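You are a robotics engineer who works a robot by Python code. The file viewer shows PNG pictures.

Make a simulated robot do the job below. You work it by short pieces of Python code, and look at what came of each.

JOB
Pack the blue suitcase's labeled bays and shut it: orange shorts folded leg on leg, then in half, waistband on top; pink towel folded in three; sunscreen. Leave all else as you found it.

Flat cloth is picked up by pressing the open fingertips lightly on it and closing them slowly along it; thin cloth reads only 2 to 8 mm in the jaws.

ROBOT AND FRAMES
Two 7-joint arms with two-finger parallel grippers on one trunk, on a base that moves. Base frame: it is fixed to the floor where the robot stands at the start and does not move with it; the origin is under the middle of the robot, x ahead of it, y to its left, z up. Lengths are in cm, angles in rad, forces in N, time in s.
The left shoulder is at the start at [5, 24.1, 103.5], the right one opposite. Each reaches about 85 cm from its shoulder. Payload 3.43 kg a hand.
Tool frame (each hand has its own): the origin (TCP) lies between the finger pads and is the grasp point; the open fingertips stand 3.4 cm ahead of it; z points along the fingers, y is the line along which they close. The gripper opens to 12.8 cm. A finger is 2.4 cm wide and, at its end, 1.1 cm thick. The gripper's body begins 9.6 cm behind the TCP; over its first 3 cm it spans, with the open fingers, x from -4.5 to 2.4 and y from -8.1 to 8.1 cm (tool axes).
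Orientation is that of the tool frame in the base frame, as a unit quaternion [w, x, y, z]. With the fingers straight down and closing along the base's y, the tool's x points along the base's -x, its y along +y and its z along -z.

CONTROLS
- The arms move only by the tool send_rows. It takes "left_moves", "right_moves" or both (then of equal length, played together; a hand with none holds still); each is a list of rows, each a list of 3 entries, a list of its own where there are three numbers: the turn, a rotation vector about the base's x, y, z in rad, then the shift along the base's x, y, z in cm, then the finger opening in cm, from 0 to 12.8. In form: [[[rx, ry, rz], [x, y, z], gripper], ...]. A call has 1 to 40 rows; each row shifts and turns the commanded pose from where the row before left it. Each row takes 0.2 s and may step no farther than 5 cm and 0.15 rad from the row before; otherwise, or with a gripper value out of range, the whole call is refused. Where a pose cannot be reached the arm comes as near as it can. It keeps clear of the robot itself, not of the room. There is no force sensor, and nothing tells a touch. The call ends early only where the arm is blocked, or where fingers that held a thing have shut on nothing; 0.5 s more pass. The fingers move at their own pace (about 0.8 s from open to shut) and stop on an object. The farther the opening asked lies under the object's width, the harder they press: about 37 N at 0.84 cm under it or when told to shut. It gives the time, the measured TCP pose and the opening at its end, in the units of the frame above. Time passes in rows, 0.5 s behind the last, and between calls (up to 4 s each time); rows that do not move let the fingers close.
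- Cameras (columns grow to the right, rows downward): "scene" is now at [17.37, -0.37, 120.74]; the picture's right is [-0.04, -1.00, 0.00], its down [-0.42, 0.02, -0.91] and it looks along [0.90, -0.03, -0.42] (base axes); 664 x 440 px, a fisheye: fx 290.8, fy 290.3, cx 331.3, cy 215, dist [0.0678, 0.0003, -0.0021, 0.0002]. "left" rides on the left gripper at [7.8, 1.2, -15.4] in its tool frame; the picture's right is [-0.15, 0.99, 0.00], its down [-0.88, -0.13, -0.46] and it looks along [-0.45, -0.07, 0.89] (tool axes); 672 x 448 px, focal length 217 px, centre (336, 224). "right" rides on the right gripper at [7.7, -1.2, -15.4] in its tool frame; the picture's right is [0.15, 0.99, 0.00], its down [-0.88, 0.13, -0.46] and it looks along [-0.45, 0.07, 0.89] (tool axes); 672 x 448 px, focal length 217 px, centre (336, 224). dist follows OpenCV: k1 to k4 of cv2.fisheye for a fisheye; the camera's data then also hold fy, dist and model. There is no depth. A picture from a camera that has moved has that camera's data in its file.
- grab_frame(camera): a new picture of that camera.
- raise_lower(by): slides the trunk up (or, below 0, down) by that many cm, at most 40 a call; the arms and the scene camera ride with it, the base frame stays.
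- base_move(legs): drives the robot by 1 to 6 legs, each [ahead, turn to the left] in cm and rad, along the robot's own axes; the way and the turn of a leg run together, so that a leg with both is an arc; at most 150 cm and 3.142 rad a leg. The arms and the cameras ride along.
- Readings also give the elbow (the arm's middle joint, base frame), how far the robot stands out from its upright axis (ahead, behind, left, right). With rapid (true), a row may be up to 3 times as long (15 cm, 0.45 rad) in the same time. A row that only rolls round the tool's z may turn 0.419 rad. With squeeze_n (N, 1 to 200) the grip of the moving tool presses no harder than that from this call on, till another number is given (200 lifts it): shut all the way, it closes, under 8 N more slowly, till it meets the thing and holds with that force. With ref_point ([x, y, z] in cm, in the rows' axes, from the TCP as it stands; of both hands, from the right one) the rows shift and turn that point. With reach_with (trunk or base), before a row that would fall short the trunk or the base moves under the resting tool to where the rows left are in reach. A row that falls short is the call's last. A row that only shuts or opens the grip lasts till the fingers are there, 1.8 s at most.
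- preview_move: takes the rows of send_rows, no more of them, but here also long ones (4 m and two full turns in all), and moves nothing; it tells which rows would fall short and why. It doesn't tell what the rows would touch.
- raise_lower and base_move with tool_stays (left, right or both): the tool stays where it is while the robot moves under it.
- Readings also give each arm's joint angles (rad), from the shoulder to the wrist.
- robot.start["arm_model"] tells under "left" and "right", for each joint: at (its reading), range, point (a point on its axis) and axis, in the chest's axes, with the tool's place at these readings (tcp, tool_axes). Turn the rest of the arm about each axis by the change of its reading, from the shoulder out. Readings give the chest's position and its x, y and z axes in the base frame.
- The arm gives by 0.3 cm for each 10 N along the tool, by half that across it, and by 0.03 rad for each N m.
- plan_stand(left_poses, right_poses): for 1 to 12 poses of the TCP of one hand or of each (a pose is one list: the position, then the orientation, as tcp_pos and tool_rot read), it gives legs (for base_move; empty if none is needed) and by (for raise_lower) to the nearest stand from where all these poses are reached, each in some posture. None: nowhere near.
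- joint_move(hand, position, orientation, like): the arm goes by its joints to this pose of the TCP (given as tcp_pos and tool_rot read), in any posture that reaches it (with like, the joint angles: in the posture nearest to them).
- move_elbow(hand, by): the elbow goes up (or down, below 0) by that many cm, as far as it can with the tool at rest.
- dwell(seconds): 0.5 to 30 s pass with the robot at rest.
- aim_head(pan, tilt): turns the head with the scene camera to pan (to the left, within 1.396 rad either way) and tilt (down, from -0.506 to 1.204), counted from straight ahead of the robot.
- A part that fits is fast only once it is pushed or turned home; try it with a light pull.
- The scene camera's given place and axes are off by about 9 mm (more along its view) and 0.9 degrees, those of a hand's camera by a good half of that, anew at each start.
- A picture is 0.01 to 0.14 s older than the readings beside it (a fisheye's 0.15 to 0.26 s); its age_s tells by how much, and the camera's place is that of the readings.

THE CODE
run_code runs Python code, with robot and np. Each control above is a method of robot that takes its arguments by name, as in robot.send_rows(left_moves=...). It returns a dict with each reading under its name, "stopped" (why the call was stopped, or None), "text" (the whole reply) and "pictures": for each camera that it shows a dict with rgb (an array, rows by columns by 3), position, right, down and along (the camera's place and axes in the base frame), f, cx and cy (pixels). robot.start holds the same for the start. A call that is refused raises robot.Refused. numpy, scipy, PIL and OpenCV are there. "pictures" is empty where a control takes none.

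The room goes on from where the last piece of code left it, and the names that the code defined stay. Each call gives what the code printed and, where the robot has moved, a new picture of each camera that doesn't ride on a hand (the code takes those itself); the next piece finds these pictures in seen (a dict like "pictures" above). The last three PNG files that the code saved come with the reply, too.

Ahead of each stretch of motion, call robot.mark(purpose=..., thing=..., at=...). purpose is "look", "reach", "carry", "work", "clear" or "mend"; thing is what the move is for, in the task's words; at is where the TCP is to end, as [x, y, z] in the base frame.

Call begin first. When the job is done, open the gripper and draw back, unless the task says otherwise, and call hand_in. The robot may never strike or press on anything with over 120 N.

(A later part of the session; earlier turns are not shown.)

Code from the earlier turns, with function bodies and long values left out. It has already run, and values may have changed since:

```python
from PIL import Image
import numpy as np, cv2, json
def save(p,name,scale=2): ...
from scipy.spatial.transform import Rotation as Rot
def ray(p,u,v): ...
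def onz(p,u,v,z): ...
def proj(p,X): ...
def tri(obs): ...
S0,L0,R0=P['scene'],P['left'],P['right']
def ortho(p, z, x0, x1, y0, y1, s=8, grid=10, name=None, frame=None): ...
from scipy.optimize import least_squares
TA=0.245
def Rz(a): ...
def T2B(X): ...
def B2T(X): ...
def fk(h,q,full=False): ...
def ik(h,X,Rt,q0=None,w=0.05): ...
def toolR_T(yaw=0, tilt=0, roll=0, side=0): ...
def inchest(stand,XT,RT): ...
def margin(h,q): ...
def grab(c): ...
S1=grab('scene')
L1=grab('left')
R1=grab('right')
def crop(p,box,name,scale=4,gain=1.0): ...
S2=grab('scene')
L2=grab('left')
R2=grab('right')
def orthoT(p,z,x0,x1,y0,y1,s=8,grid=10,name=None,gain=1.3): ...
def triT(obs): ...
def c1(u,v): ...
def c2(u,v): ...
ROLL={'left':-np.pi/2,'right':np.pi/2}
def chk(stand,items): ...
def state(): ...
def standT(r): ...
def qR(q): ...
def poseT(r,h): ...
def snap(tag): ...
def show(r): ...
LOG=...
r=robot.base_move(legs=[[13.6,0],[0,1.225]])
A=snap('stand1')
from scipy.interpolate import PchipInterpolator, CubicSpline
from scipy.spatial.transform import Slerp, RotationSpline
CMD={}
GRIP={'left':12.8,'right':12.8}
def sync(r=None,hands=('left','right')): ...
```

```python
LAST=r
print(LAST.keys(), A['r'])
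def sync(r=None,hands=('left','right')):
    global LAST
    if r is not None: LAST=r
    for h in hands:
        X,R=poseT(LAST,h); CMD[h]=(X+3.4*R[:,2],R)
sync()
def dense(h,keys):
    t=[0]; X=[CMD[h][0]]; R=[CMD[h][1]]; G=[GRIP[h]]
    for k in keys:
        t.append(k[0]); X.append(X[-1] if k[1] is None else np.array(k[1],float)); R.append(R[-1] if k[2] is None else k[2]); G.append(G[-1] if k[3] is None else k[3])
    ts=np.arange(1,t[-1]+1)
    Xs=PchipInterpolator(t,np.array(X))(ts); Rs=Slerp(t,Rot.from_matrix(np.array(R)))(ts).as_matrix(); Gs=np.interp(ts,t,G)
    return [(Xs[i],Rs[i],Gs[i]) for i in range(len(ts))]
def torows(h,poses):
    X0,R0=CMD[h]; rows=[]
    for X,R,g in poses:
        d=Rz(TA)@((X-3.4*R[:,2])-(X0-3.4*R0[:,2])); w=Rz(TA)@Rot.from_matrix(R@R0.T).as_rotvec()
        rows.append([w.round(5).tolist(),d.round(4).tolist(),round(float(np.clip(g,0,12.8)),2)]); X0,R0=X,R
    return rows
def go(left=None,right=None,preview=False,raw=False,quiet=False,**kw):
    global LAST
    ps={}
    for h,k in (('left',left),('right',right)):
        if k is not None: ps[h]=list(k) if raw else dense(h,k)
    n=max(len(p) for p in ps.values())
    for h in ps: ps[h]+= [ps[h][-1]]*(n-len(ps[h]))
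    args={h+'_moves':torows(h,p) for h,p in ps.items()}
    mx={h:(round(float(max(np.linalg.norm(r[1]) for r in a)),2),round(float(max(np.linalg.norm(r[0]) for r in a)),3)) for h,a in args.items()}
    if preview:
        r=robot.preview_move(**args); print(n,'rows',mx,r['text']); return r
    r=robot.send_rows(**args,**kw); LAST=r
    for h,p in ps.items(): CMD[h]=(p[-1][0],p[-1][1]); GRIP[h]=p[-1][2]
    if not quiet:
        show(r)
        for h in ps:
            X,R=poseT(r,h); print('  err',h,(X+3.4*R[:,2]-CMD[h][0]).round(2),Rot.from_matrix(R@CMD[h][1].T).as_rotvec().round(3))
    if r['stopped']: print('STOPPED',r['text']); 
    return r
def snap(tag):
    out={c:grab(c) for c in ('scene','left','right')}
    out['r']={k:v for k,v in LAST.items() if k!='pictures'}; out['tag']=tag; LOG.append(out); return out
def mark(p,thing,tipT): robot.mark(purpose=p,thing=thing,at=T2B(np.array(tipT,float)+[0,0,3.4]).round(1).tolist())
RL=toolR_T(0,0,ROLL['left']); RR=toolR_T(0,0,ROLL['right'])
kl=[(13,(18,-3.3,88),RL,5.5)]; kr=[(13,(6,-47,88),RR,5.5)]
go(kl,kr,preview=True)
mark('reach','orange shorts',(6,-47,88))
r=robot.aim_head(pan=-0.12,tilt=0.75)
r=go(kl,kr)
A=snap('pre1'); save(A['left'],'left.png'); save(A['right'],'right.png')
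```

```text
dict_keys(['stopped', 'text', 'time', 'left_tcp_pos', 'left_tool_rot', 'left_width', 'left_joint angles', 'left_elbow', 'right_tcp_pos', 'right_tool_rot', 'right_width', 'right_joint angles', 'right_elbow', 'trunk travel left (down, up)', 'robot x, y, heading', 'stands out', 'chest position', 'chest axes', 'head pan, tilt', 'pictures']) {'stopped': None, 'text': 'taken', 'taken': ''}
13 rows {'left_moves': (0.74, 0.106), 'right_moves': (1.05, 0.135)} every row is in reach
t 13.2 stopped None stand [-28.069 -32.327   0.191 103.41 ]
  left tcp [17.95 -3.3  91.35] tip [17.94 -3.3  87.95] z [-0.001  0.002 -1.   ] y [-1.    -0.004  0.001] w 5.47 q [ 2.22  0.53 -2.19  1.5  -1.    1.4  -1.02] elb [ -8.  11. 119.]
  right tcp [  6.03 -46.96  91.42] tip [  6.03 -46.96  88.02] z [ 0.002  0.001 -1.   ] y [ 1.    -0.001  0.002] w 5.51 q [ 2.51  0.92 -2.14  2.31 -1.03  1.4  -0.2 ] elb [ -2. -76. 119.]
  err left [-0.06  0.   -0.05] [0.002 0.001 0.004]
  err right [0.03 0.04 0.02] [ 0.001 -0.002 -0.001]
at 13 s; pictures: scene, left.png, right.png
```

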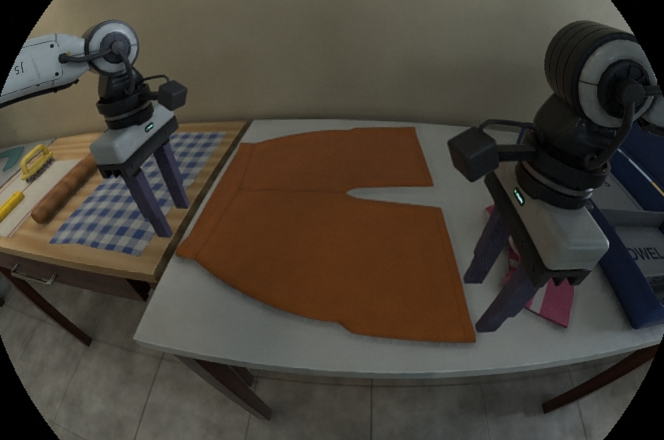

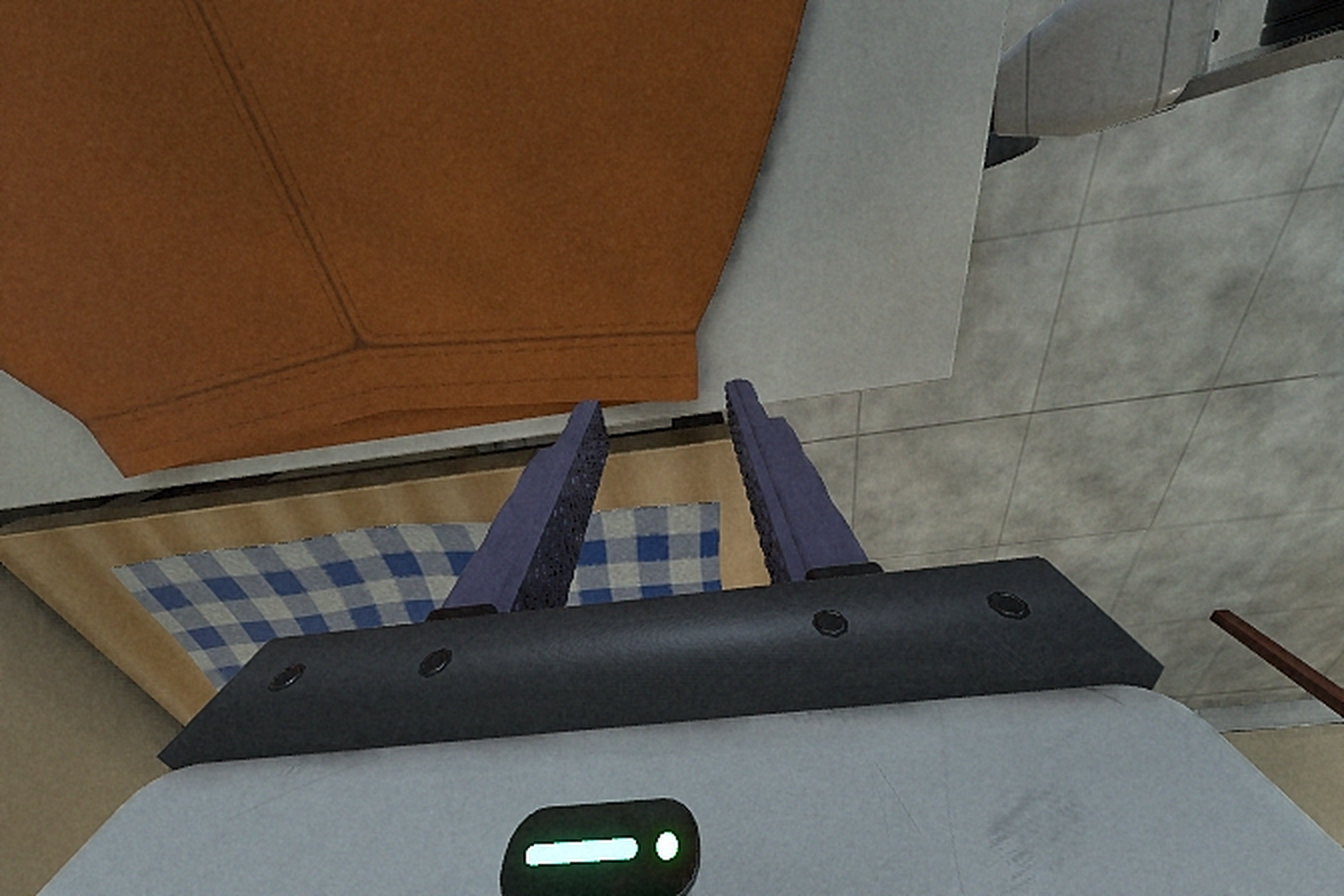

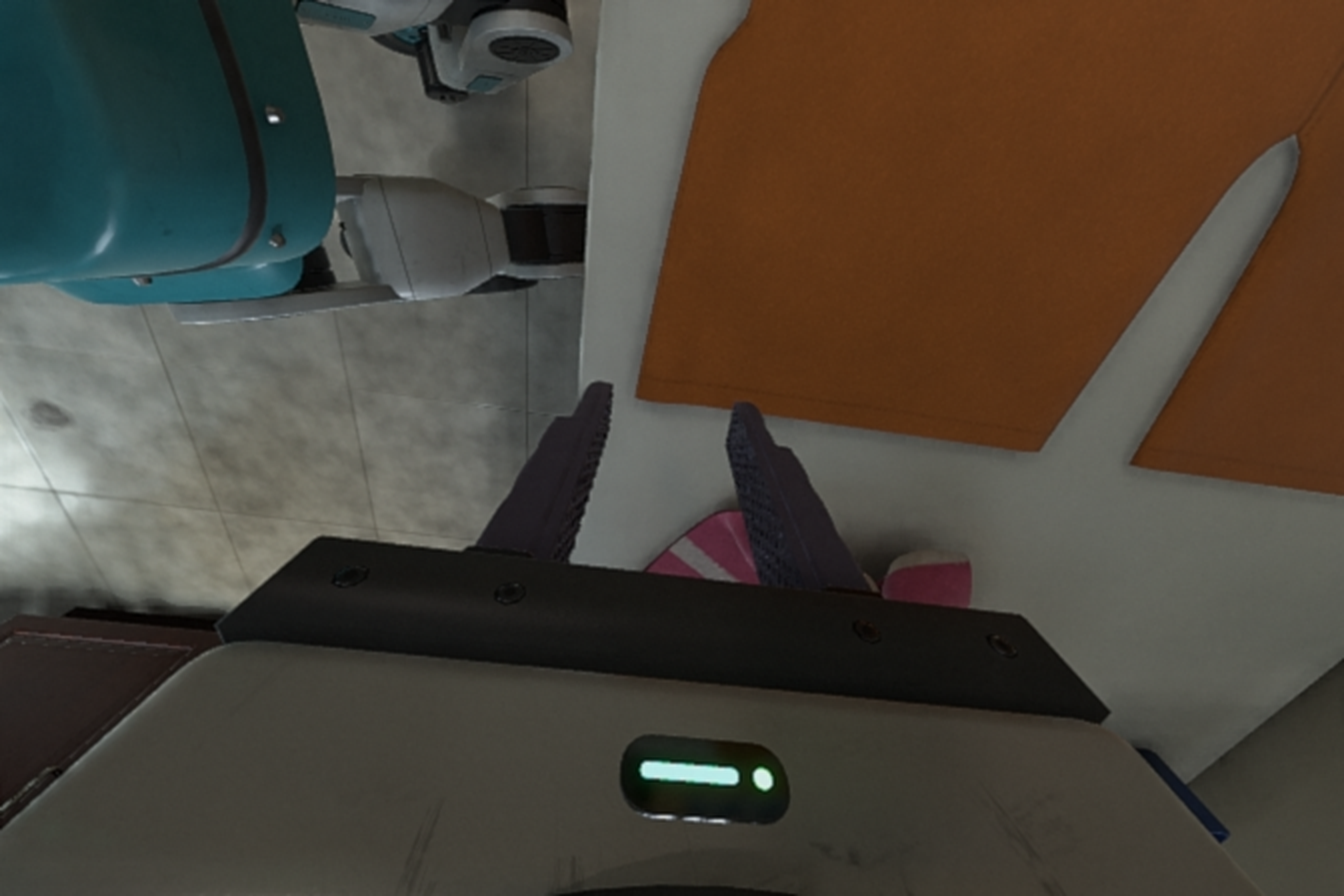

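```python
OBS=[]
def add(i,c,d,s=2,off=(0,0)):
    for n,(u,v) in d.items(): OBS.append((i,c,n,off[0]+u/s,off[1]+v/s))
add(0,'scene',dict(tc=(464,781),HNO=(961,609),WN=(472,630),WF=(473,454),HFO=(737,394),cr=(694,495),Tj=(518,521),cc1=(136,672),cc2=(388,654),tw=(1055,567),tfl=(467,420)))
add(0,'left',dict(tc=(532,217),HNO=(97,487),WN=(611,419),Tj=(638,588),cc1=(1088,224),cc2=(700,372),tw=(1,543),wc=(635,347)))
add(0,'right',dict(tc=(941,457),HNO=(471,531),cc1=(1248,550)))
add(1,'scene',dict(HNO=(455,598),HNI=(317,526),HFI=(290,512),cr=(185,589),tw=(541,521)))
add(1,'left',dict(HNO=(652,464),cr=(1075,401),tw=(610,591)))
add(2,'left',dict(HNO=(606,227),HNI=(935,365),HFI=(1001,395),HFO=(1245,497),cr=(1157,122),tw=(562,427)))
add(3,'left',dict(tc=(683,24),WN=(653,298),Tj=(587,504),cr=(349,496),HNI=(128,456),HFI=(166,517),cc1=(1140,316),cc2=(764,295),wc=(706,243)))
add(3,'right',dict(tc=(1102,392),HNO=(581,239),HNI=(516,516),tw=(360,172),cc1=(1247,603),cc2=(1053,539)))
add(4,'left',dict(tc=(951,377),WN=(697,399),Tj=(359,344),WF=(127,477),cc2=(719,502)))
add(4,'right',dict(HNO=(636,398),HNI=(1040,451),HFI=(1130,463),cr=(1297,136)))
add(4,'scene',dict(tc=(135,339),WN=(176,254),HNO=(475,342),HNI=(442,208),HFI=(433,186),HFO=(414,127),cr=(346,193),WF=(241,143),tw=(567,327),tfl=(253,120)),s=1)
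print([ (i,l['tag']) for i,l in enumerate(LOG)])
CAL={c:np.zeros(6) for c in ('scene','left','right')}
def corr(p,c,cal=None):
    v=(cal or CAL)[c]; M=np.array([p['right'],p['down'],p['along']]).T
    M2=M@Rot.from_rotvec(v[3:]).as_matrix(); q=dict(p)
    q['position']=np.array(p['position'])+M@v[:3]; q['right'],q['down'],q['along']=M2.T; return q
def BA():
    names=sorted({o[2] for o in OBS})
    X0=np.array([tri([(LOG[i][c],u,v) for i,c,n,u,v in OBS if n==nm])[0] for nm in names])
    cs=('scene','left','right')
    def f(x):
        cal={c:x[6*k:6*k+6] for k,c in enumerate(cs)}; X=x[18:].reshape(-1,3); res=[]; cache={}
        for i,c,n,u,v in OBS:
            if (i,c) not in cache: cache[i,c]=corr(LOG[i][c],c,cal)
            res+=list((proj(cache[i,c],X[names.index(n)])-[u,v])/0.7)
        for c in cs:
            s=(0.6,0.01) if c=='scene' else (0.33,0.006)
            res+=list(cal[c][:3]/s[0])+list(cal[c][3:]/s[1])
        return np.array(res)
    s=least_squares(f,np.r_[np.zeros(18),X0.ravel()],loss='soft_l1')
    for k,c in enumerate(cs): CAL[c]=s.x[6*k:6*k+6]; print(c,CAL[c].round(4))
    cov=np.linalg.inv(s.jac.T@s.jac); sd=np.sqrt(np.diag(cov))[18:].reshape(-1,3)
    PT={n:B2T(X) for n,X in zip(names,s.x[18:].reshape(-1,3))}
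    for k,n in enumerate(names): print(n,PT[n].round(2),sd[k].round(2))
    e=f(s.x)[:2*len(OBS)].reshape(-1,2)*0.7; print('rms',np.sqrt((e**2).mean()),[(o[:3],ee.round(1)) for o,ee in zip(OBS,e) if np.linalg.norm(ee)>1.5])
    return PT
PT=BA()
```

```text
[(0, '0'), (1, '1'), (2, '2'), (3, 'stand1'), (4, 'pre1')]
scene [ 0.498 -0.563  0.599  0.001 -0.009  0.012]
left [ 0.475 -0.091  0.473 -0.002 -0.006  0.001]
right [-0.113  0.047 -0.235  0.005  0.005 -0.003]
HFI [ 39.05 -48.9   80.38] [0.2  0.1  0.29]
HFO [ 65.99 -48.8   81.37] [0.88 0.18 0.58]
HNI [ 32.11 -48.91  80.45] [0.14 0.08 0.28]
HNO [  4.08 -48.88  80.84] [0.07 0.08 0.27]
Tj [35.77 -7.21 80.45] [0.27 0.12 0.39]
WF [55.16 -1.16 81.14] [0.69 0.39 0.55]
WN [16.32 -1.1  81.19] [0.08 0.07 0.27]
cc1 [16.   36.9  80.26] [0.09 0.21 0.32]
cc2 [15.7   7.43 80.19] [0.07 0.08 0.28]
cr [ 35.77 -30.13  80.23] [0.12 0.08 0.28]
tc [ 0.36  0.26 79.84] [0.07 0.06 0.27]
tfl [71.39  0.37 80.37] [1.14 0.63 0.64]
tw [  5.18 -65.33  80.56] [0.1  0.15 0.3 ]
wc [12.34  2.82 77.29] [0.12 0.1  0.65]
rms 0.46695564921258376 [((4, 'scene', 'HNI'), array([-1.9, -0.7]))]
at 13 s; pictures: none, as the robot has not moved
```

```python
def C(A,c): return corr(A[c],c)
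mark('reach','orange shorts',(6.15,-47,80.1))
r=go([(4,(18.35,-3.1,81.2),None,None),(7,(18.35,-3.1,80.1),None,None)],[(4,(6.15,-47,81.2),None,None),(7,(6.15,-47,80.1),None,None)])
A=snap('touch1')
def hands(A,box=(226,120,446,280),s=4,g=1.6,name='hands.png'):
    ims=[]
    for c in ('left','right'):
        im=Image.fromarray(np.clip(A[c]['rgb'].astype(float)*g,0,255).astype(np.uint8)).crop(box); ims.append(np.array(im.resize((im.width*s,im.height*s),Image.LANCZOS)))
    Image.fromarray(np.hstack(ims)).save(name)
hands(A)
```

```text
t 14.9 stopped None stand [-28.123 -32.334   0.19  103.46 ]
  left tcp [18.36 -3.13 83.71] tip [18.37 -3.12 80.31] z [ 0.003  0.002 -1.   ] y [-1.    -0.002 -0.003] w 5.47 q [ 2.07  0.56 -2.2   1.55 -1.13  1.26 -0.97] elb [ -7.  12. 115.]
  right tcp [  6.14 -46.96  83.66] tip [  6.16 -46.96  80.26] z [ 0.006  0.002 -1.   ] y [1.    0.002 0.006] w 5.47 q [ 2.25  0.94 -2.15  2.39 -1.32  1.3  -0.09] elb [  2. -76. 115.]
  err left [ 0.02 -0.02  0.21] [ 0.002 -0.003  0.002]
  err right [0.01 0.04 0.16] [ 0.002 -0.006  0.002]
at 15 s; pictures: scene, hands.png
```

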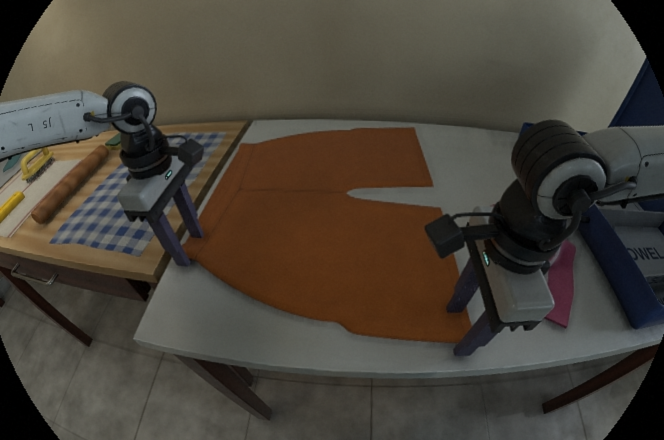

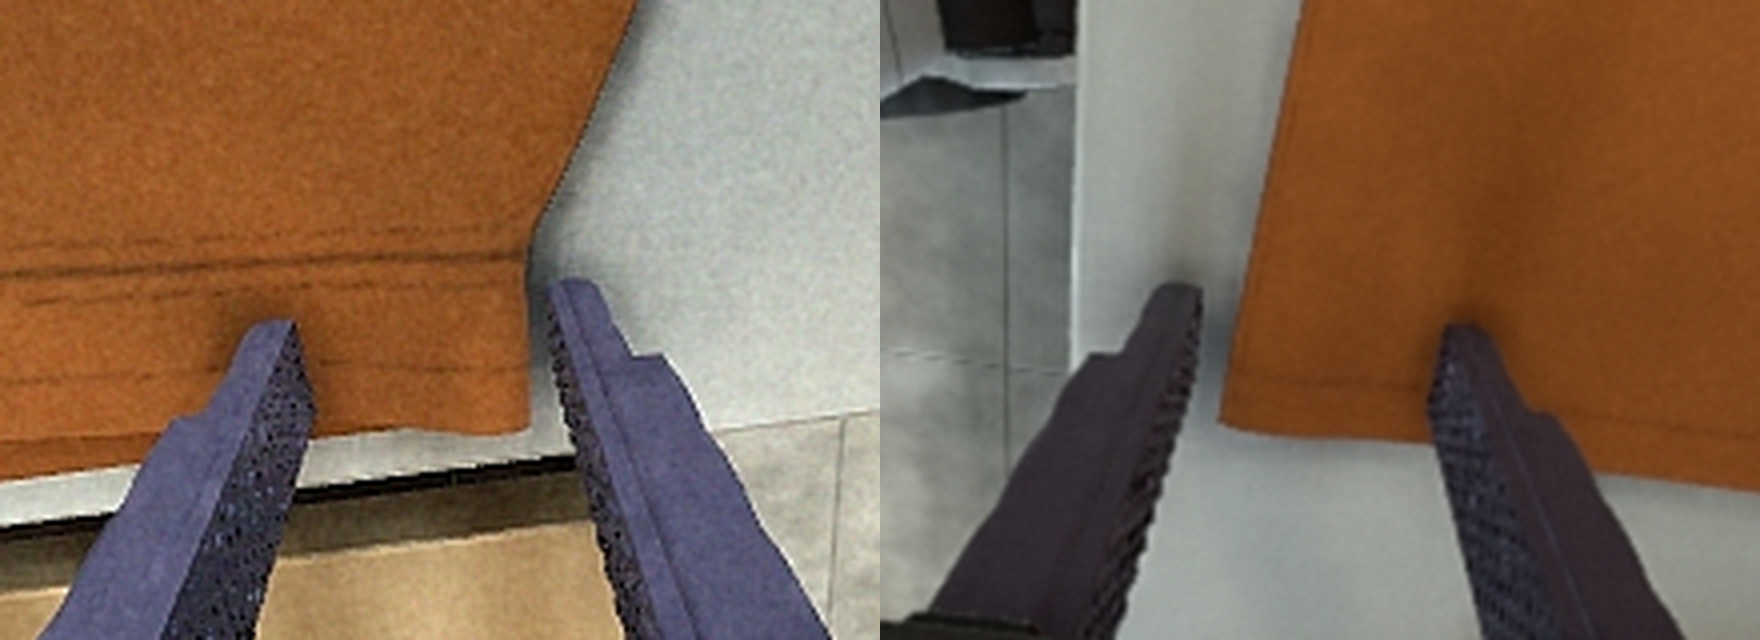

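```python
def pinch(h,dirT,n=10,end=0.9,k=0.5,hold=2):
    # close from the present opening, shifting the hand by k*(closed amount) along dirT
    X,R=CMD[h]; g0=GRIP[h]; ps=[]
    for i in range(1,n+1):
        g=g0+(end-g0)*i/n; ps.append((X+np.array(dirT,float)*k*(g0-g),R,g))
    ps+=[(ps[-1][0],R,0.0)]*hold
    return ps
mark('work','orange shorts',(8.4,-47,80.1))
r=go(pinch('left',(1,0,0)),pinch('right',(1,0,0)),raw=True)
A=snap('pinch1'); hands(A)
```

```text
t 18.3 stopped None stand [-28.135 -32.342   0.19  103.45 ]
  left tcp [20.62 -3.12 83.73] tip [20.63 -3.15 80.33] z [ 0.005 -0.006 -1.   ] y [-1.    -0.002 -0.005] w 0.54 q [ 2.03  0.51 -2.17  1.43 -1.11  1.28 -1.02] elb [ -5.  11. 115.]
  right tcp [  8.45 -46.84  83.75] tip [  8.45 -46.84  80.35] z [ 0.  0. -1.] y [ 1.    -0.001  0.   ] w 0.36 q [ 2.22  0.93 -2.14  2.3  -1.3   1.31 -0.15] elb [  2. -75. 115.]
  err left [-0.02 -0.05  0.23] [-0.006 -0.005  0.002]
  err right [0.   0.16 0.25] [-0.    -0.    -0.001]
at 18 s; pictures: scene, hands.png
```

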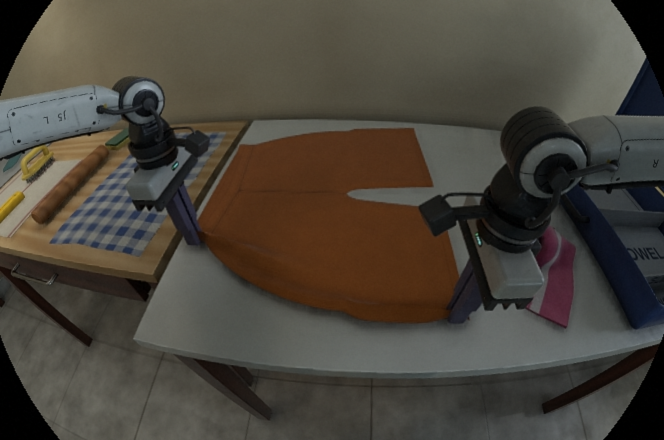

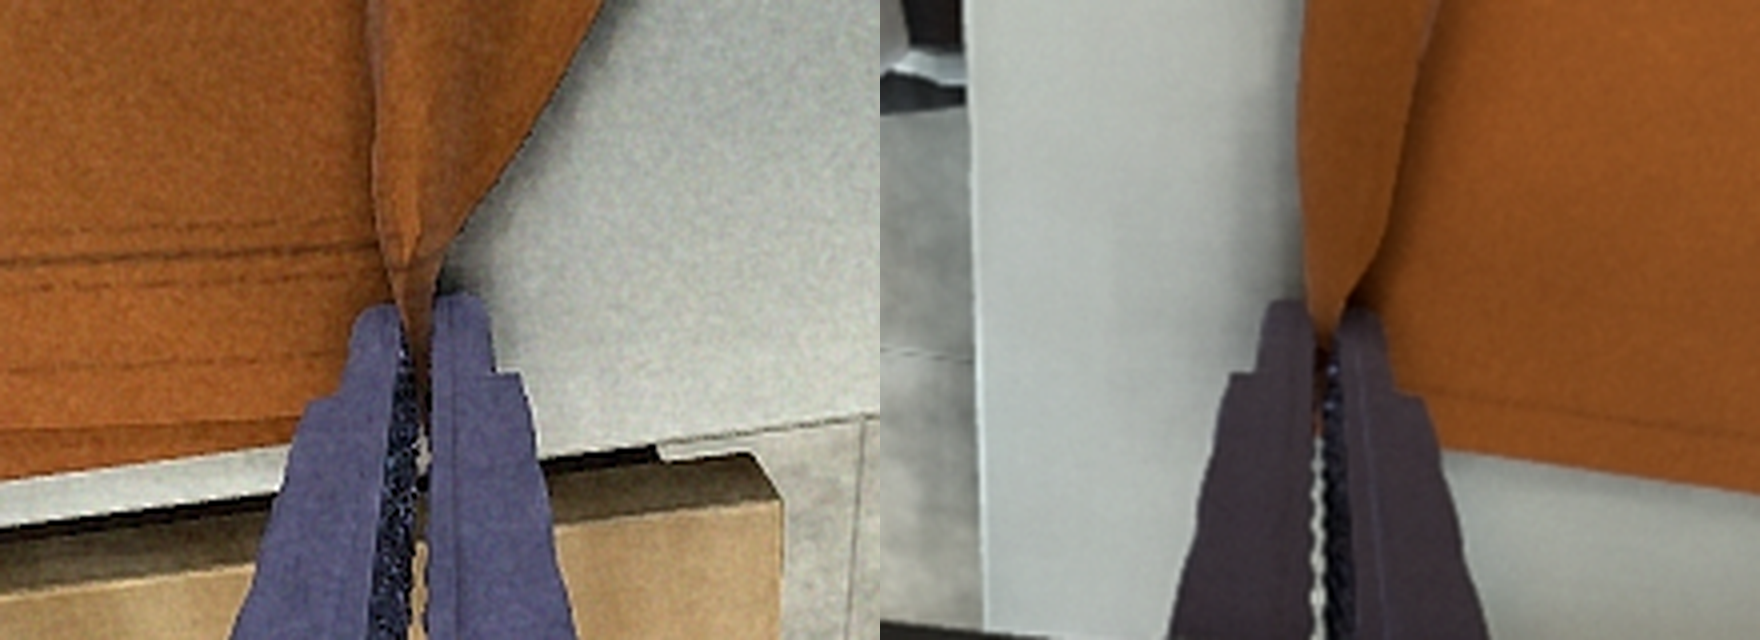

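```python
def Rh(h,tilt,yaw=0): return toolR_T(yaw,tilt,ROLL[h])
mark('work','orange shorts',(38.4,-46.3,99))
r=go([(3,(21.4,-3.1,83.0),None,None),(7,(25,-3.4,87.3),None,None),(12,(31.7,-3.8,90.3),Rh('left',0.1),None)],
     [(3,(9.8,-47,85.3),None,None),(7,(16.5,-47.3,93.3),None,None),(12,(30.5,-47.8,99),Rh('right',0.1),None)])
if not r['stopped'] and min(r['left_width'],r['right_width'])>0.2:
    r=robot.base_move(legs=[[8.3,0]]); sync(r); show(r)
A=snap('mid1'); hands(A,box=(136,40,536,300),s=2)
```

```text
t 21.3 stopped None stand [-28.081 -32.334   0.19  103.5  ]
  left tcp [31.28 -3.78 93.72] tip [31.62 -3.78 90.34] z [ 0.099 -0.001 -0.995] y [-0.995 -0.002 -0.099] w 0.54 q [ 1.97  0.2  -2.05  0.73 -1.04  1.52 -1.32] elb [ -0.   2. 115.]
  right tcp [ 30.21 -47.74 102.48] tip [ 30.55 -47.75  99.1 ] z [ 0.099 -0.001 -0.995] y [0.995 0.005 0.099] w 0.36 q [ 2.24  0.6  -1.98  1.23 -1.13  1.68 -0.83] elb [  5. -67. 120.]
  err left [-0.08  0.02  0.04] [-0.001  0.     0.002]
  err right [0.05 0.05 0.1 ] [-0.001  0.     0.005]
t 23.0 stopped None stand [-19.893 -30.753   0.192 103.5  ]
  left tcp [39.4  -2.05 93.72] tip [39.74 -2.05 90.34] z [ 0.099 -0.001 -0.995] y [-0.995 -0.005 -0.099] w 0.54 q [ 1.97  0.2  -2.05  0.73 -1.04  1.52 -1.32] elb [  8.   4. 115.]
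  right tcp [ 38.34 -46.03 102.42] tip [ 38.68 -46.03  99.04] z [ 0.1    0.002 -0.995] y [0.995 0.005 0.1  ] w 0.36 q [ 2.24  0.6  -1.98  1.24 -1.13  1.68 -0.82] elb [ 14. -65. 120.]
at 24 s; pictures: scene, hands.png
```

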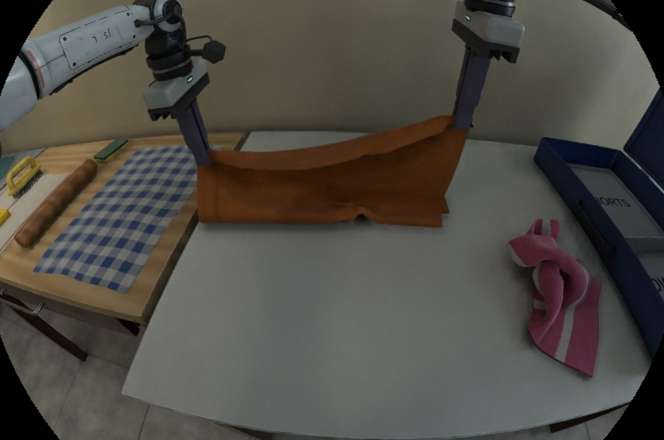

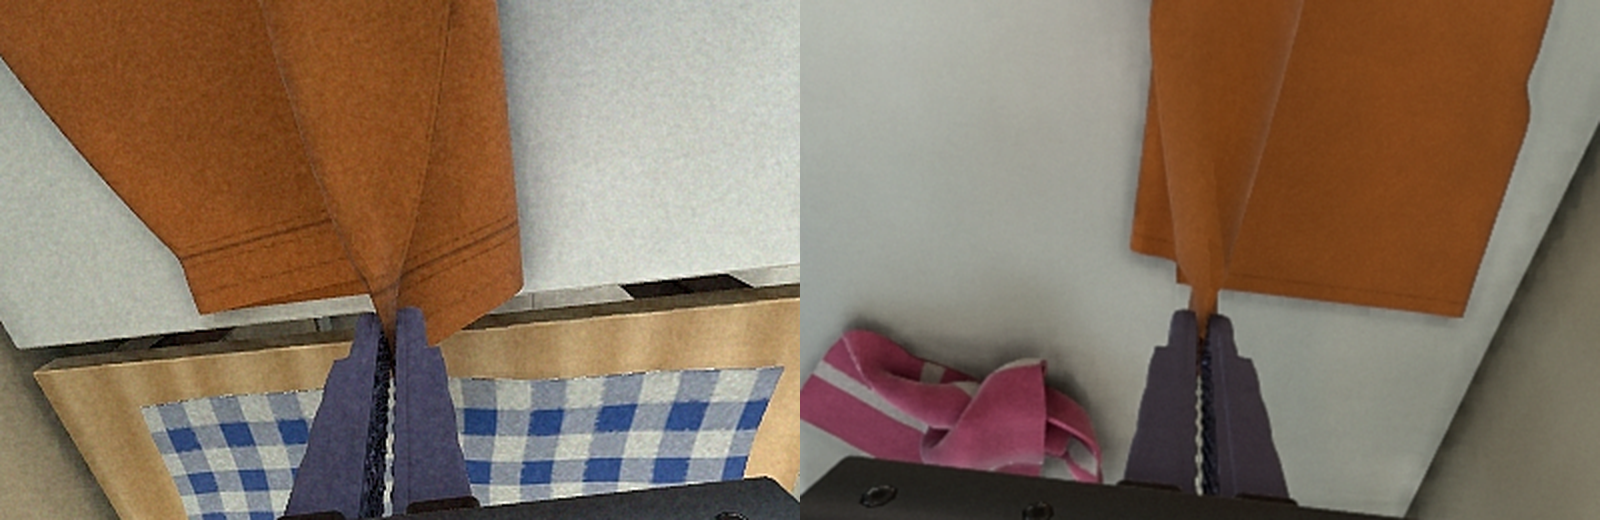

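```python
kl=[(3,(41,-2.6,92.3),Rh('left',0.18),None),(8,(45.7,-3.1,89),Rh('left',0.33),None),(12,(49.2,-3.1,84.7),Rh('left',0.44),None),(15,(50.4,-3.1,82.2),Rh('left',0.48),None)]
kr=[(3,(42.5,-46.5,103.3),Rh('right',0.2),None),(8,(53,-47,97.5),Rh('right',0.42),None),(12,(60,-47,88),Rh('right',0.53),None),(15,(62.6,-47,82.2),Rh('right',0.56),None)]
p=go(kl,kr,preview=True)
if 'every row is in reach' in p['text']:
    mark('work','orange shorts',(62.6,-47,82.2))
    r=go(kl,kr)
    A=snap('lay1'); hands(A,box=(136,40,536,300),s=2); crop(A['scene'],(150,60,520,280),'a.png',4,1.6)
```

```text
15 rows {'left_moves': (1.47, 0.03), 'right_moves': (3.15, 0.044)} every row is in reach
t 27.7 stopped None stand [-19.862 -30.751   0.192 103.5  ]
  left tcp [48.81 -3.14 85.23] tip [50.38 -3.15 82.22] z [ 0.462 -0.002 -0.887] y [-0.887  0.003 -0.462] w 0.54 q [ 1.81  0.21 -2.08  0.81 -1.25  0.96 -1.2 ] elb [  9.   4. 110.]
  right tcp [ 60.77 -46.98  85.1 ] tip [ 62.58 -47.    82.22] z [ 0.532 -0.004 -0.847] y [0.847 0.001 0.532] w 0.36 q [ 1.74  0.38 -2.02  0.67 -1.44  0.96 -1.05] elb [ 20. -58. 108.]
  err left [-0.02 -0.05  0.02] [-0.001 -0.001 -0.004]
  err right [-0.02  0.    0.02] [-0.004 -0.001 -0.001]
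at 28 s; pictures: scene, hands.png, a.png
```

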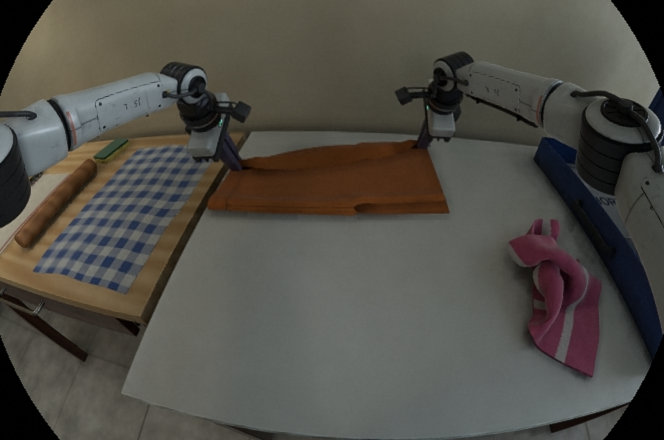

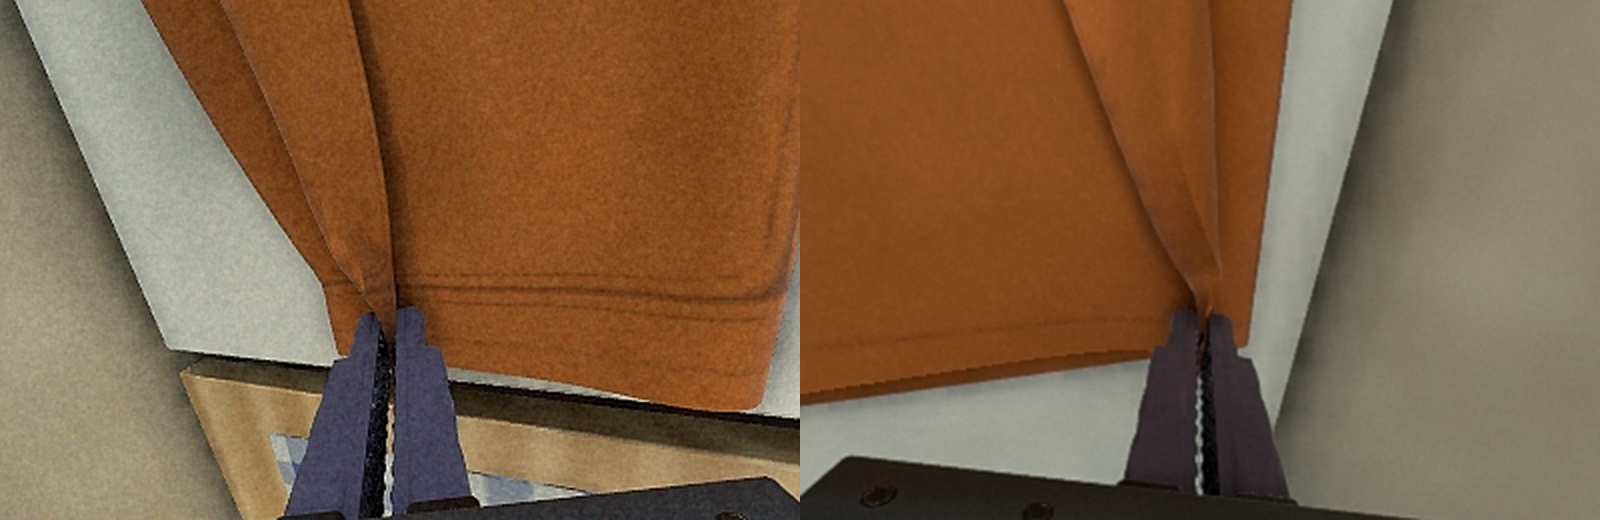

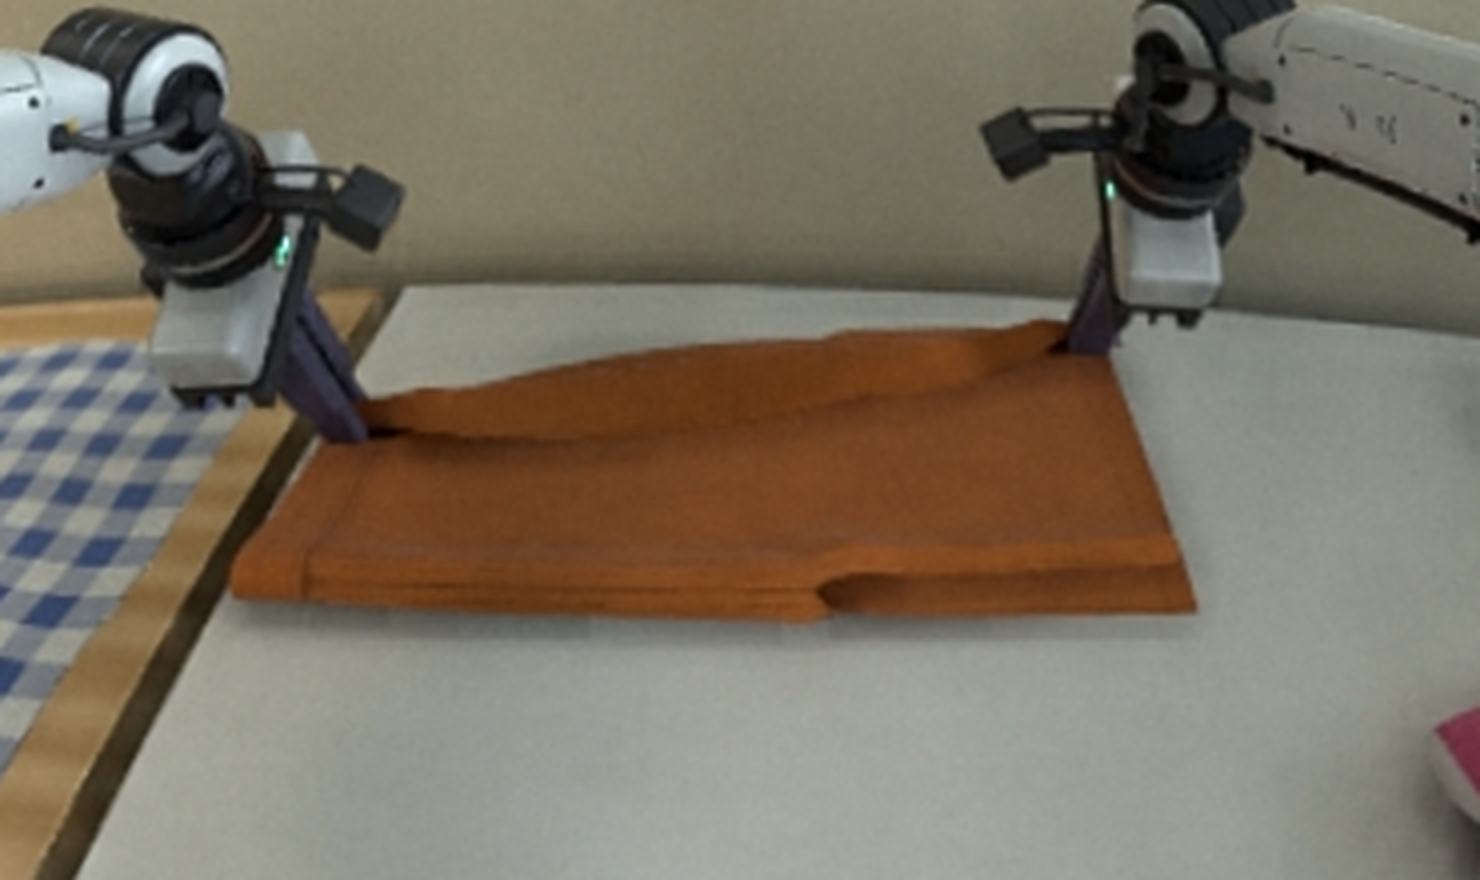

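```python
crop(A['right'],(0,0,672,320),'b.png',2,1.7); crop(A['left'],(0,0,672,320),'c.png',2,1.7)
orthoT(C(A,'scene'),81,20,75,-60,10,s=14,grid=5,name='a.png',gain=1.7);
```

```text
at 28 s; pictures: b.png, c.png, a.png
```

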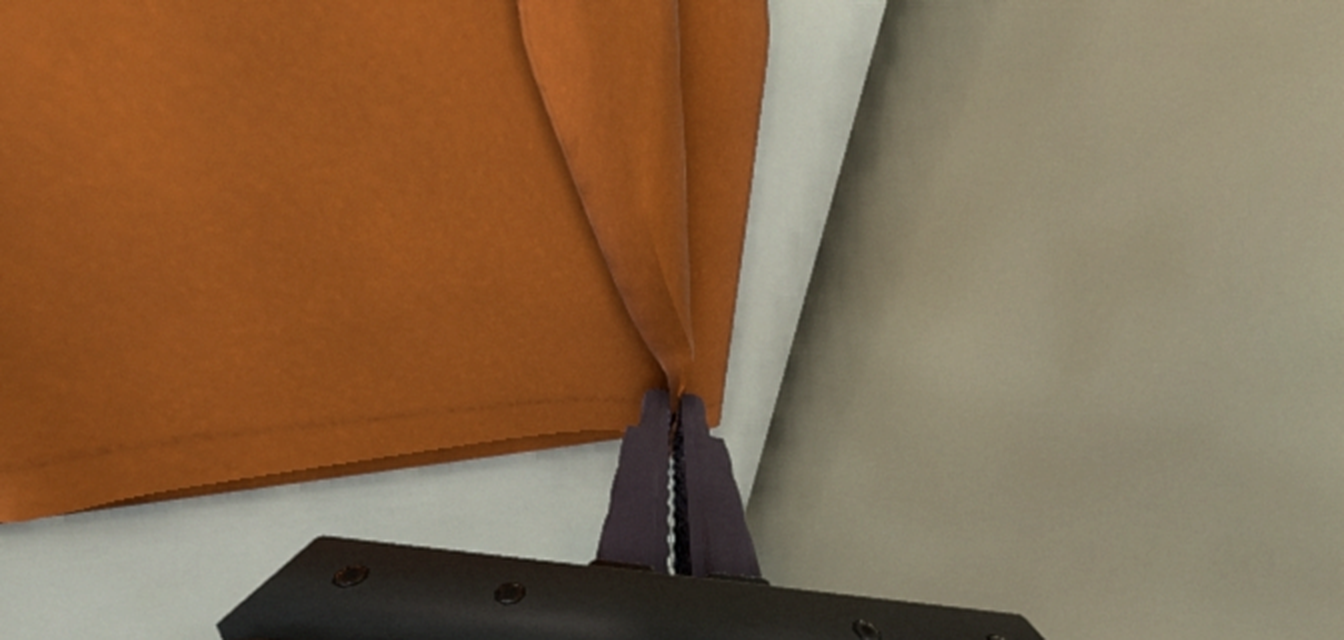

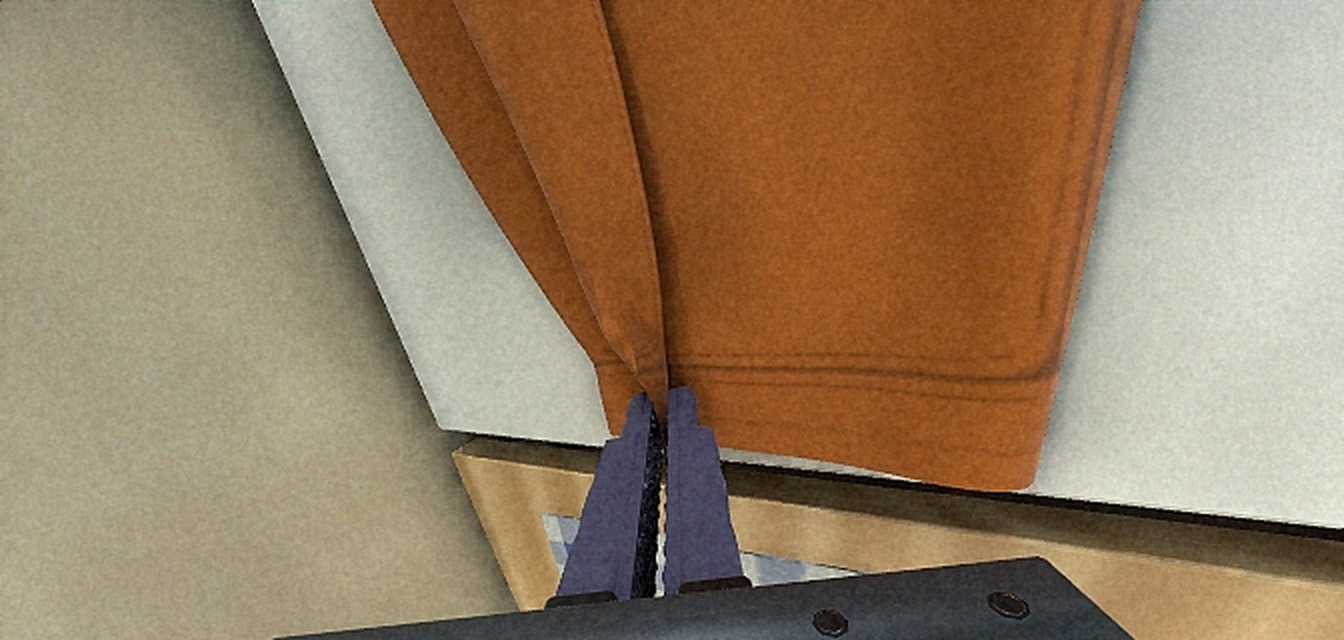

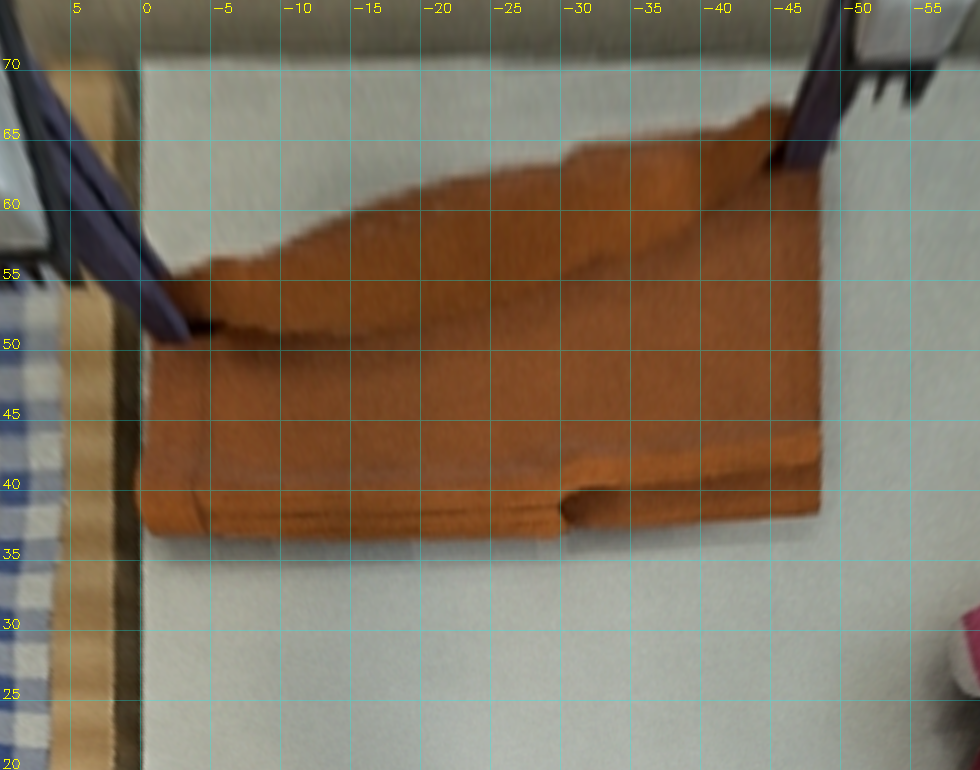

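```python
def openfar(h,g,n=4,sgn=1,extra=(0,0,0)):
    X,R=CMD[h]; y=R[:,1]*np.sign(R[0,1])*sgn
    return [(X+y*(g-0.5)/2*i/n+np.array(extra)*i/n,R,0.5+(g-0.5)*i/n) for i in range(1,n+1)]
mark('clear','orange shorts',(64.5,-47,83))
r=go(openfar('left',4.0,extra=(0.5,0,0)),openfar('right',4.0,extra=(0.5,0,0)),raw=True)
A=snap('open1'); hands(A,box=(136,40,536,300),s=2); crop(A['scene'],(150,60,520,280),'a.png',4,1.6)
```

```text
t 29.0 stopped None stand [-19.85  -30.743   0.192 103.5  ]
  left tcp [50.91 -3.09 85.97] tip [52.47 -3.1  82.95] z [ 0.458 -0.003 -0.889] y [-0.889  0.004 -0.458] w 4.03 q [ 1.74  0.1  -2.03  0.54 -1.2   1.04 -1.35] elb [ 10.   1. 108.]
  right tcp [ 62.77 -47.    85.9 ] tip [ 64.57 -46.99  83.01] z [ 0.528  0.002 -0.849] y [ 0.849 -0.001  0.528] w 3.96 q [ 1.65  0.2  -1.93  0.24 -1.35  1.03 -1.32] elb [ 21. -52. 105.]
  err left [ 0.02 -0.   -0.06] [-0.001  0.004 -0.005]
  err right [-0.01  0.01 -0.12] [0.002 0.004 0.   ]
at 29 s; pictures: scene, hands.png, a.png
```

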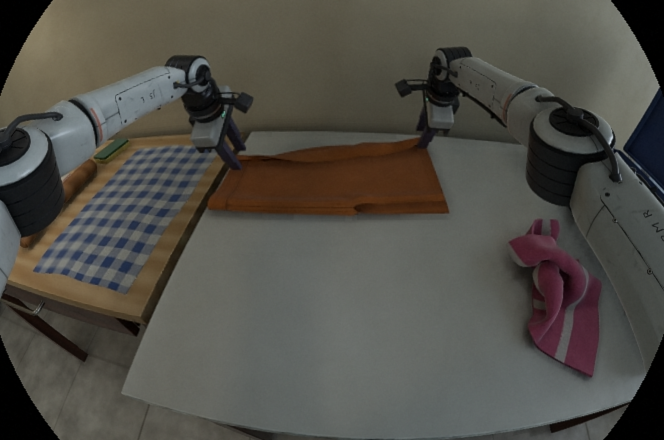

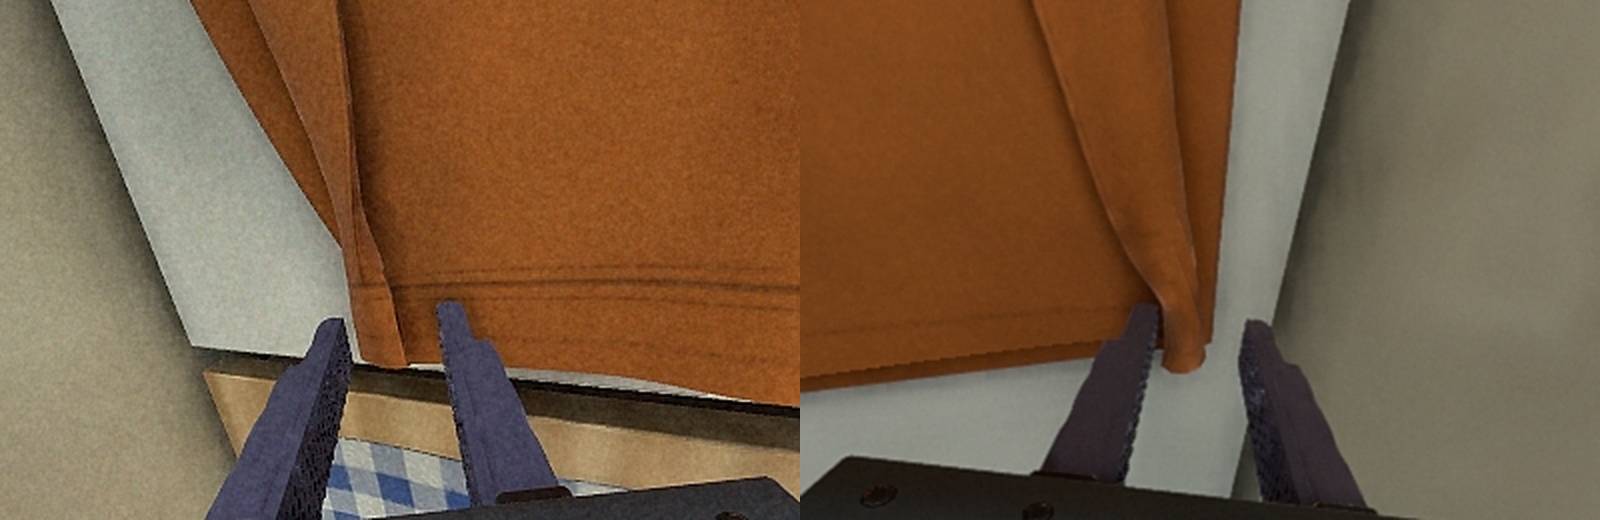

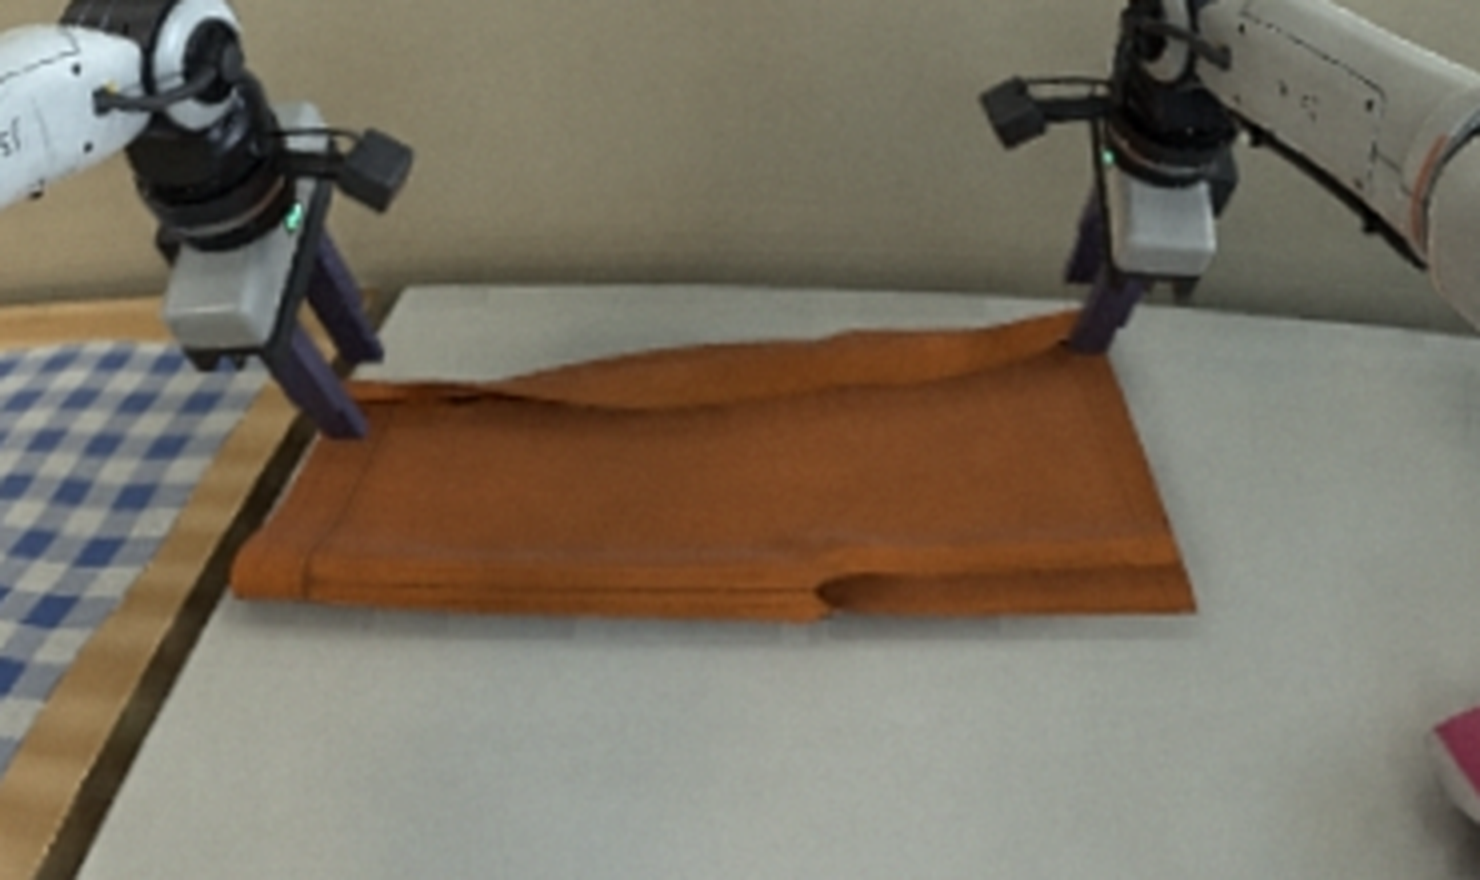

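```python
A=snap('open1b'); hands(A,box=(226,0,446,240),s=4); crop(A['scene'],(150,60,520,280),'a.png',4,1.6)
```

```text
at 29 s; pictures: hands.png, a.png
```

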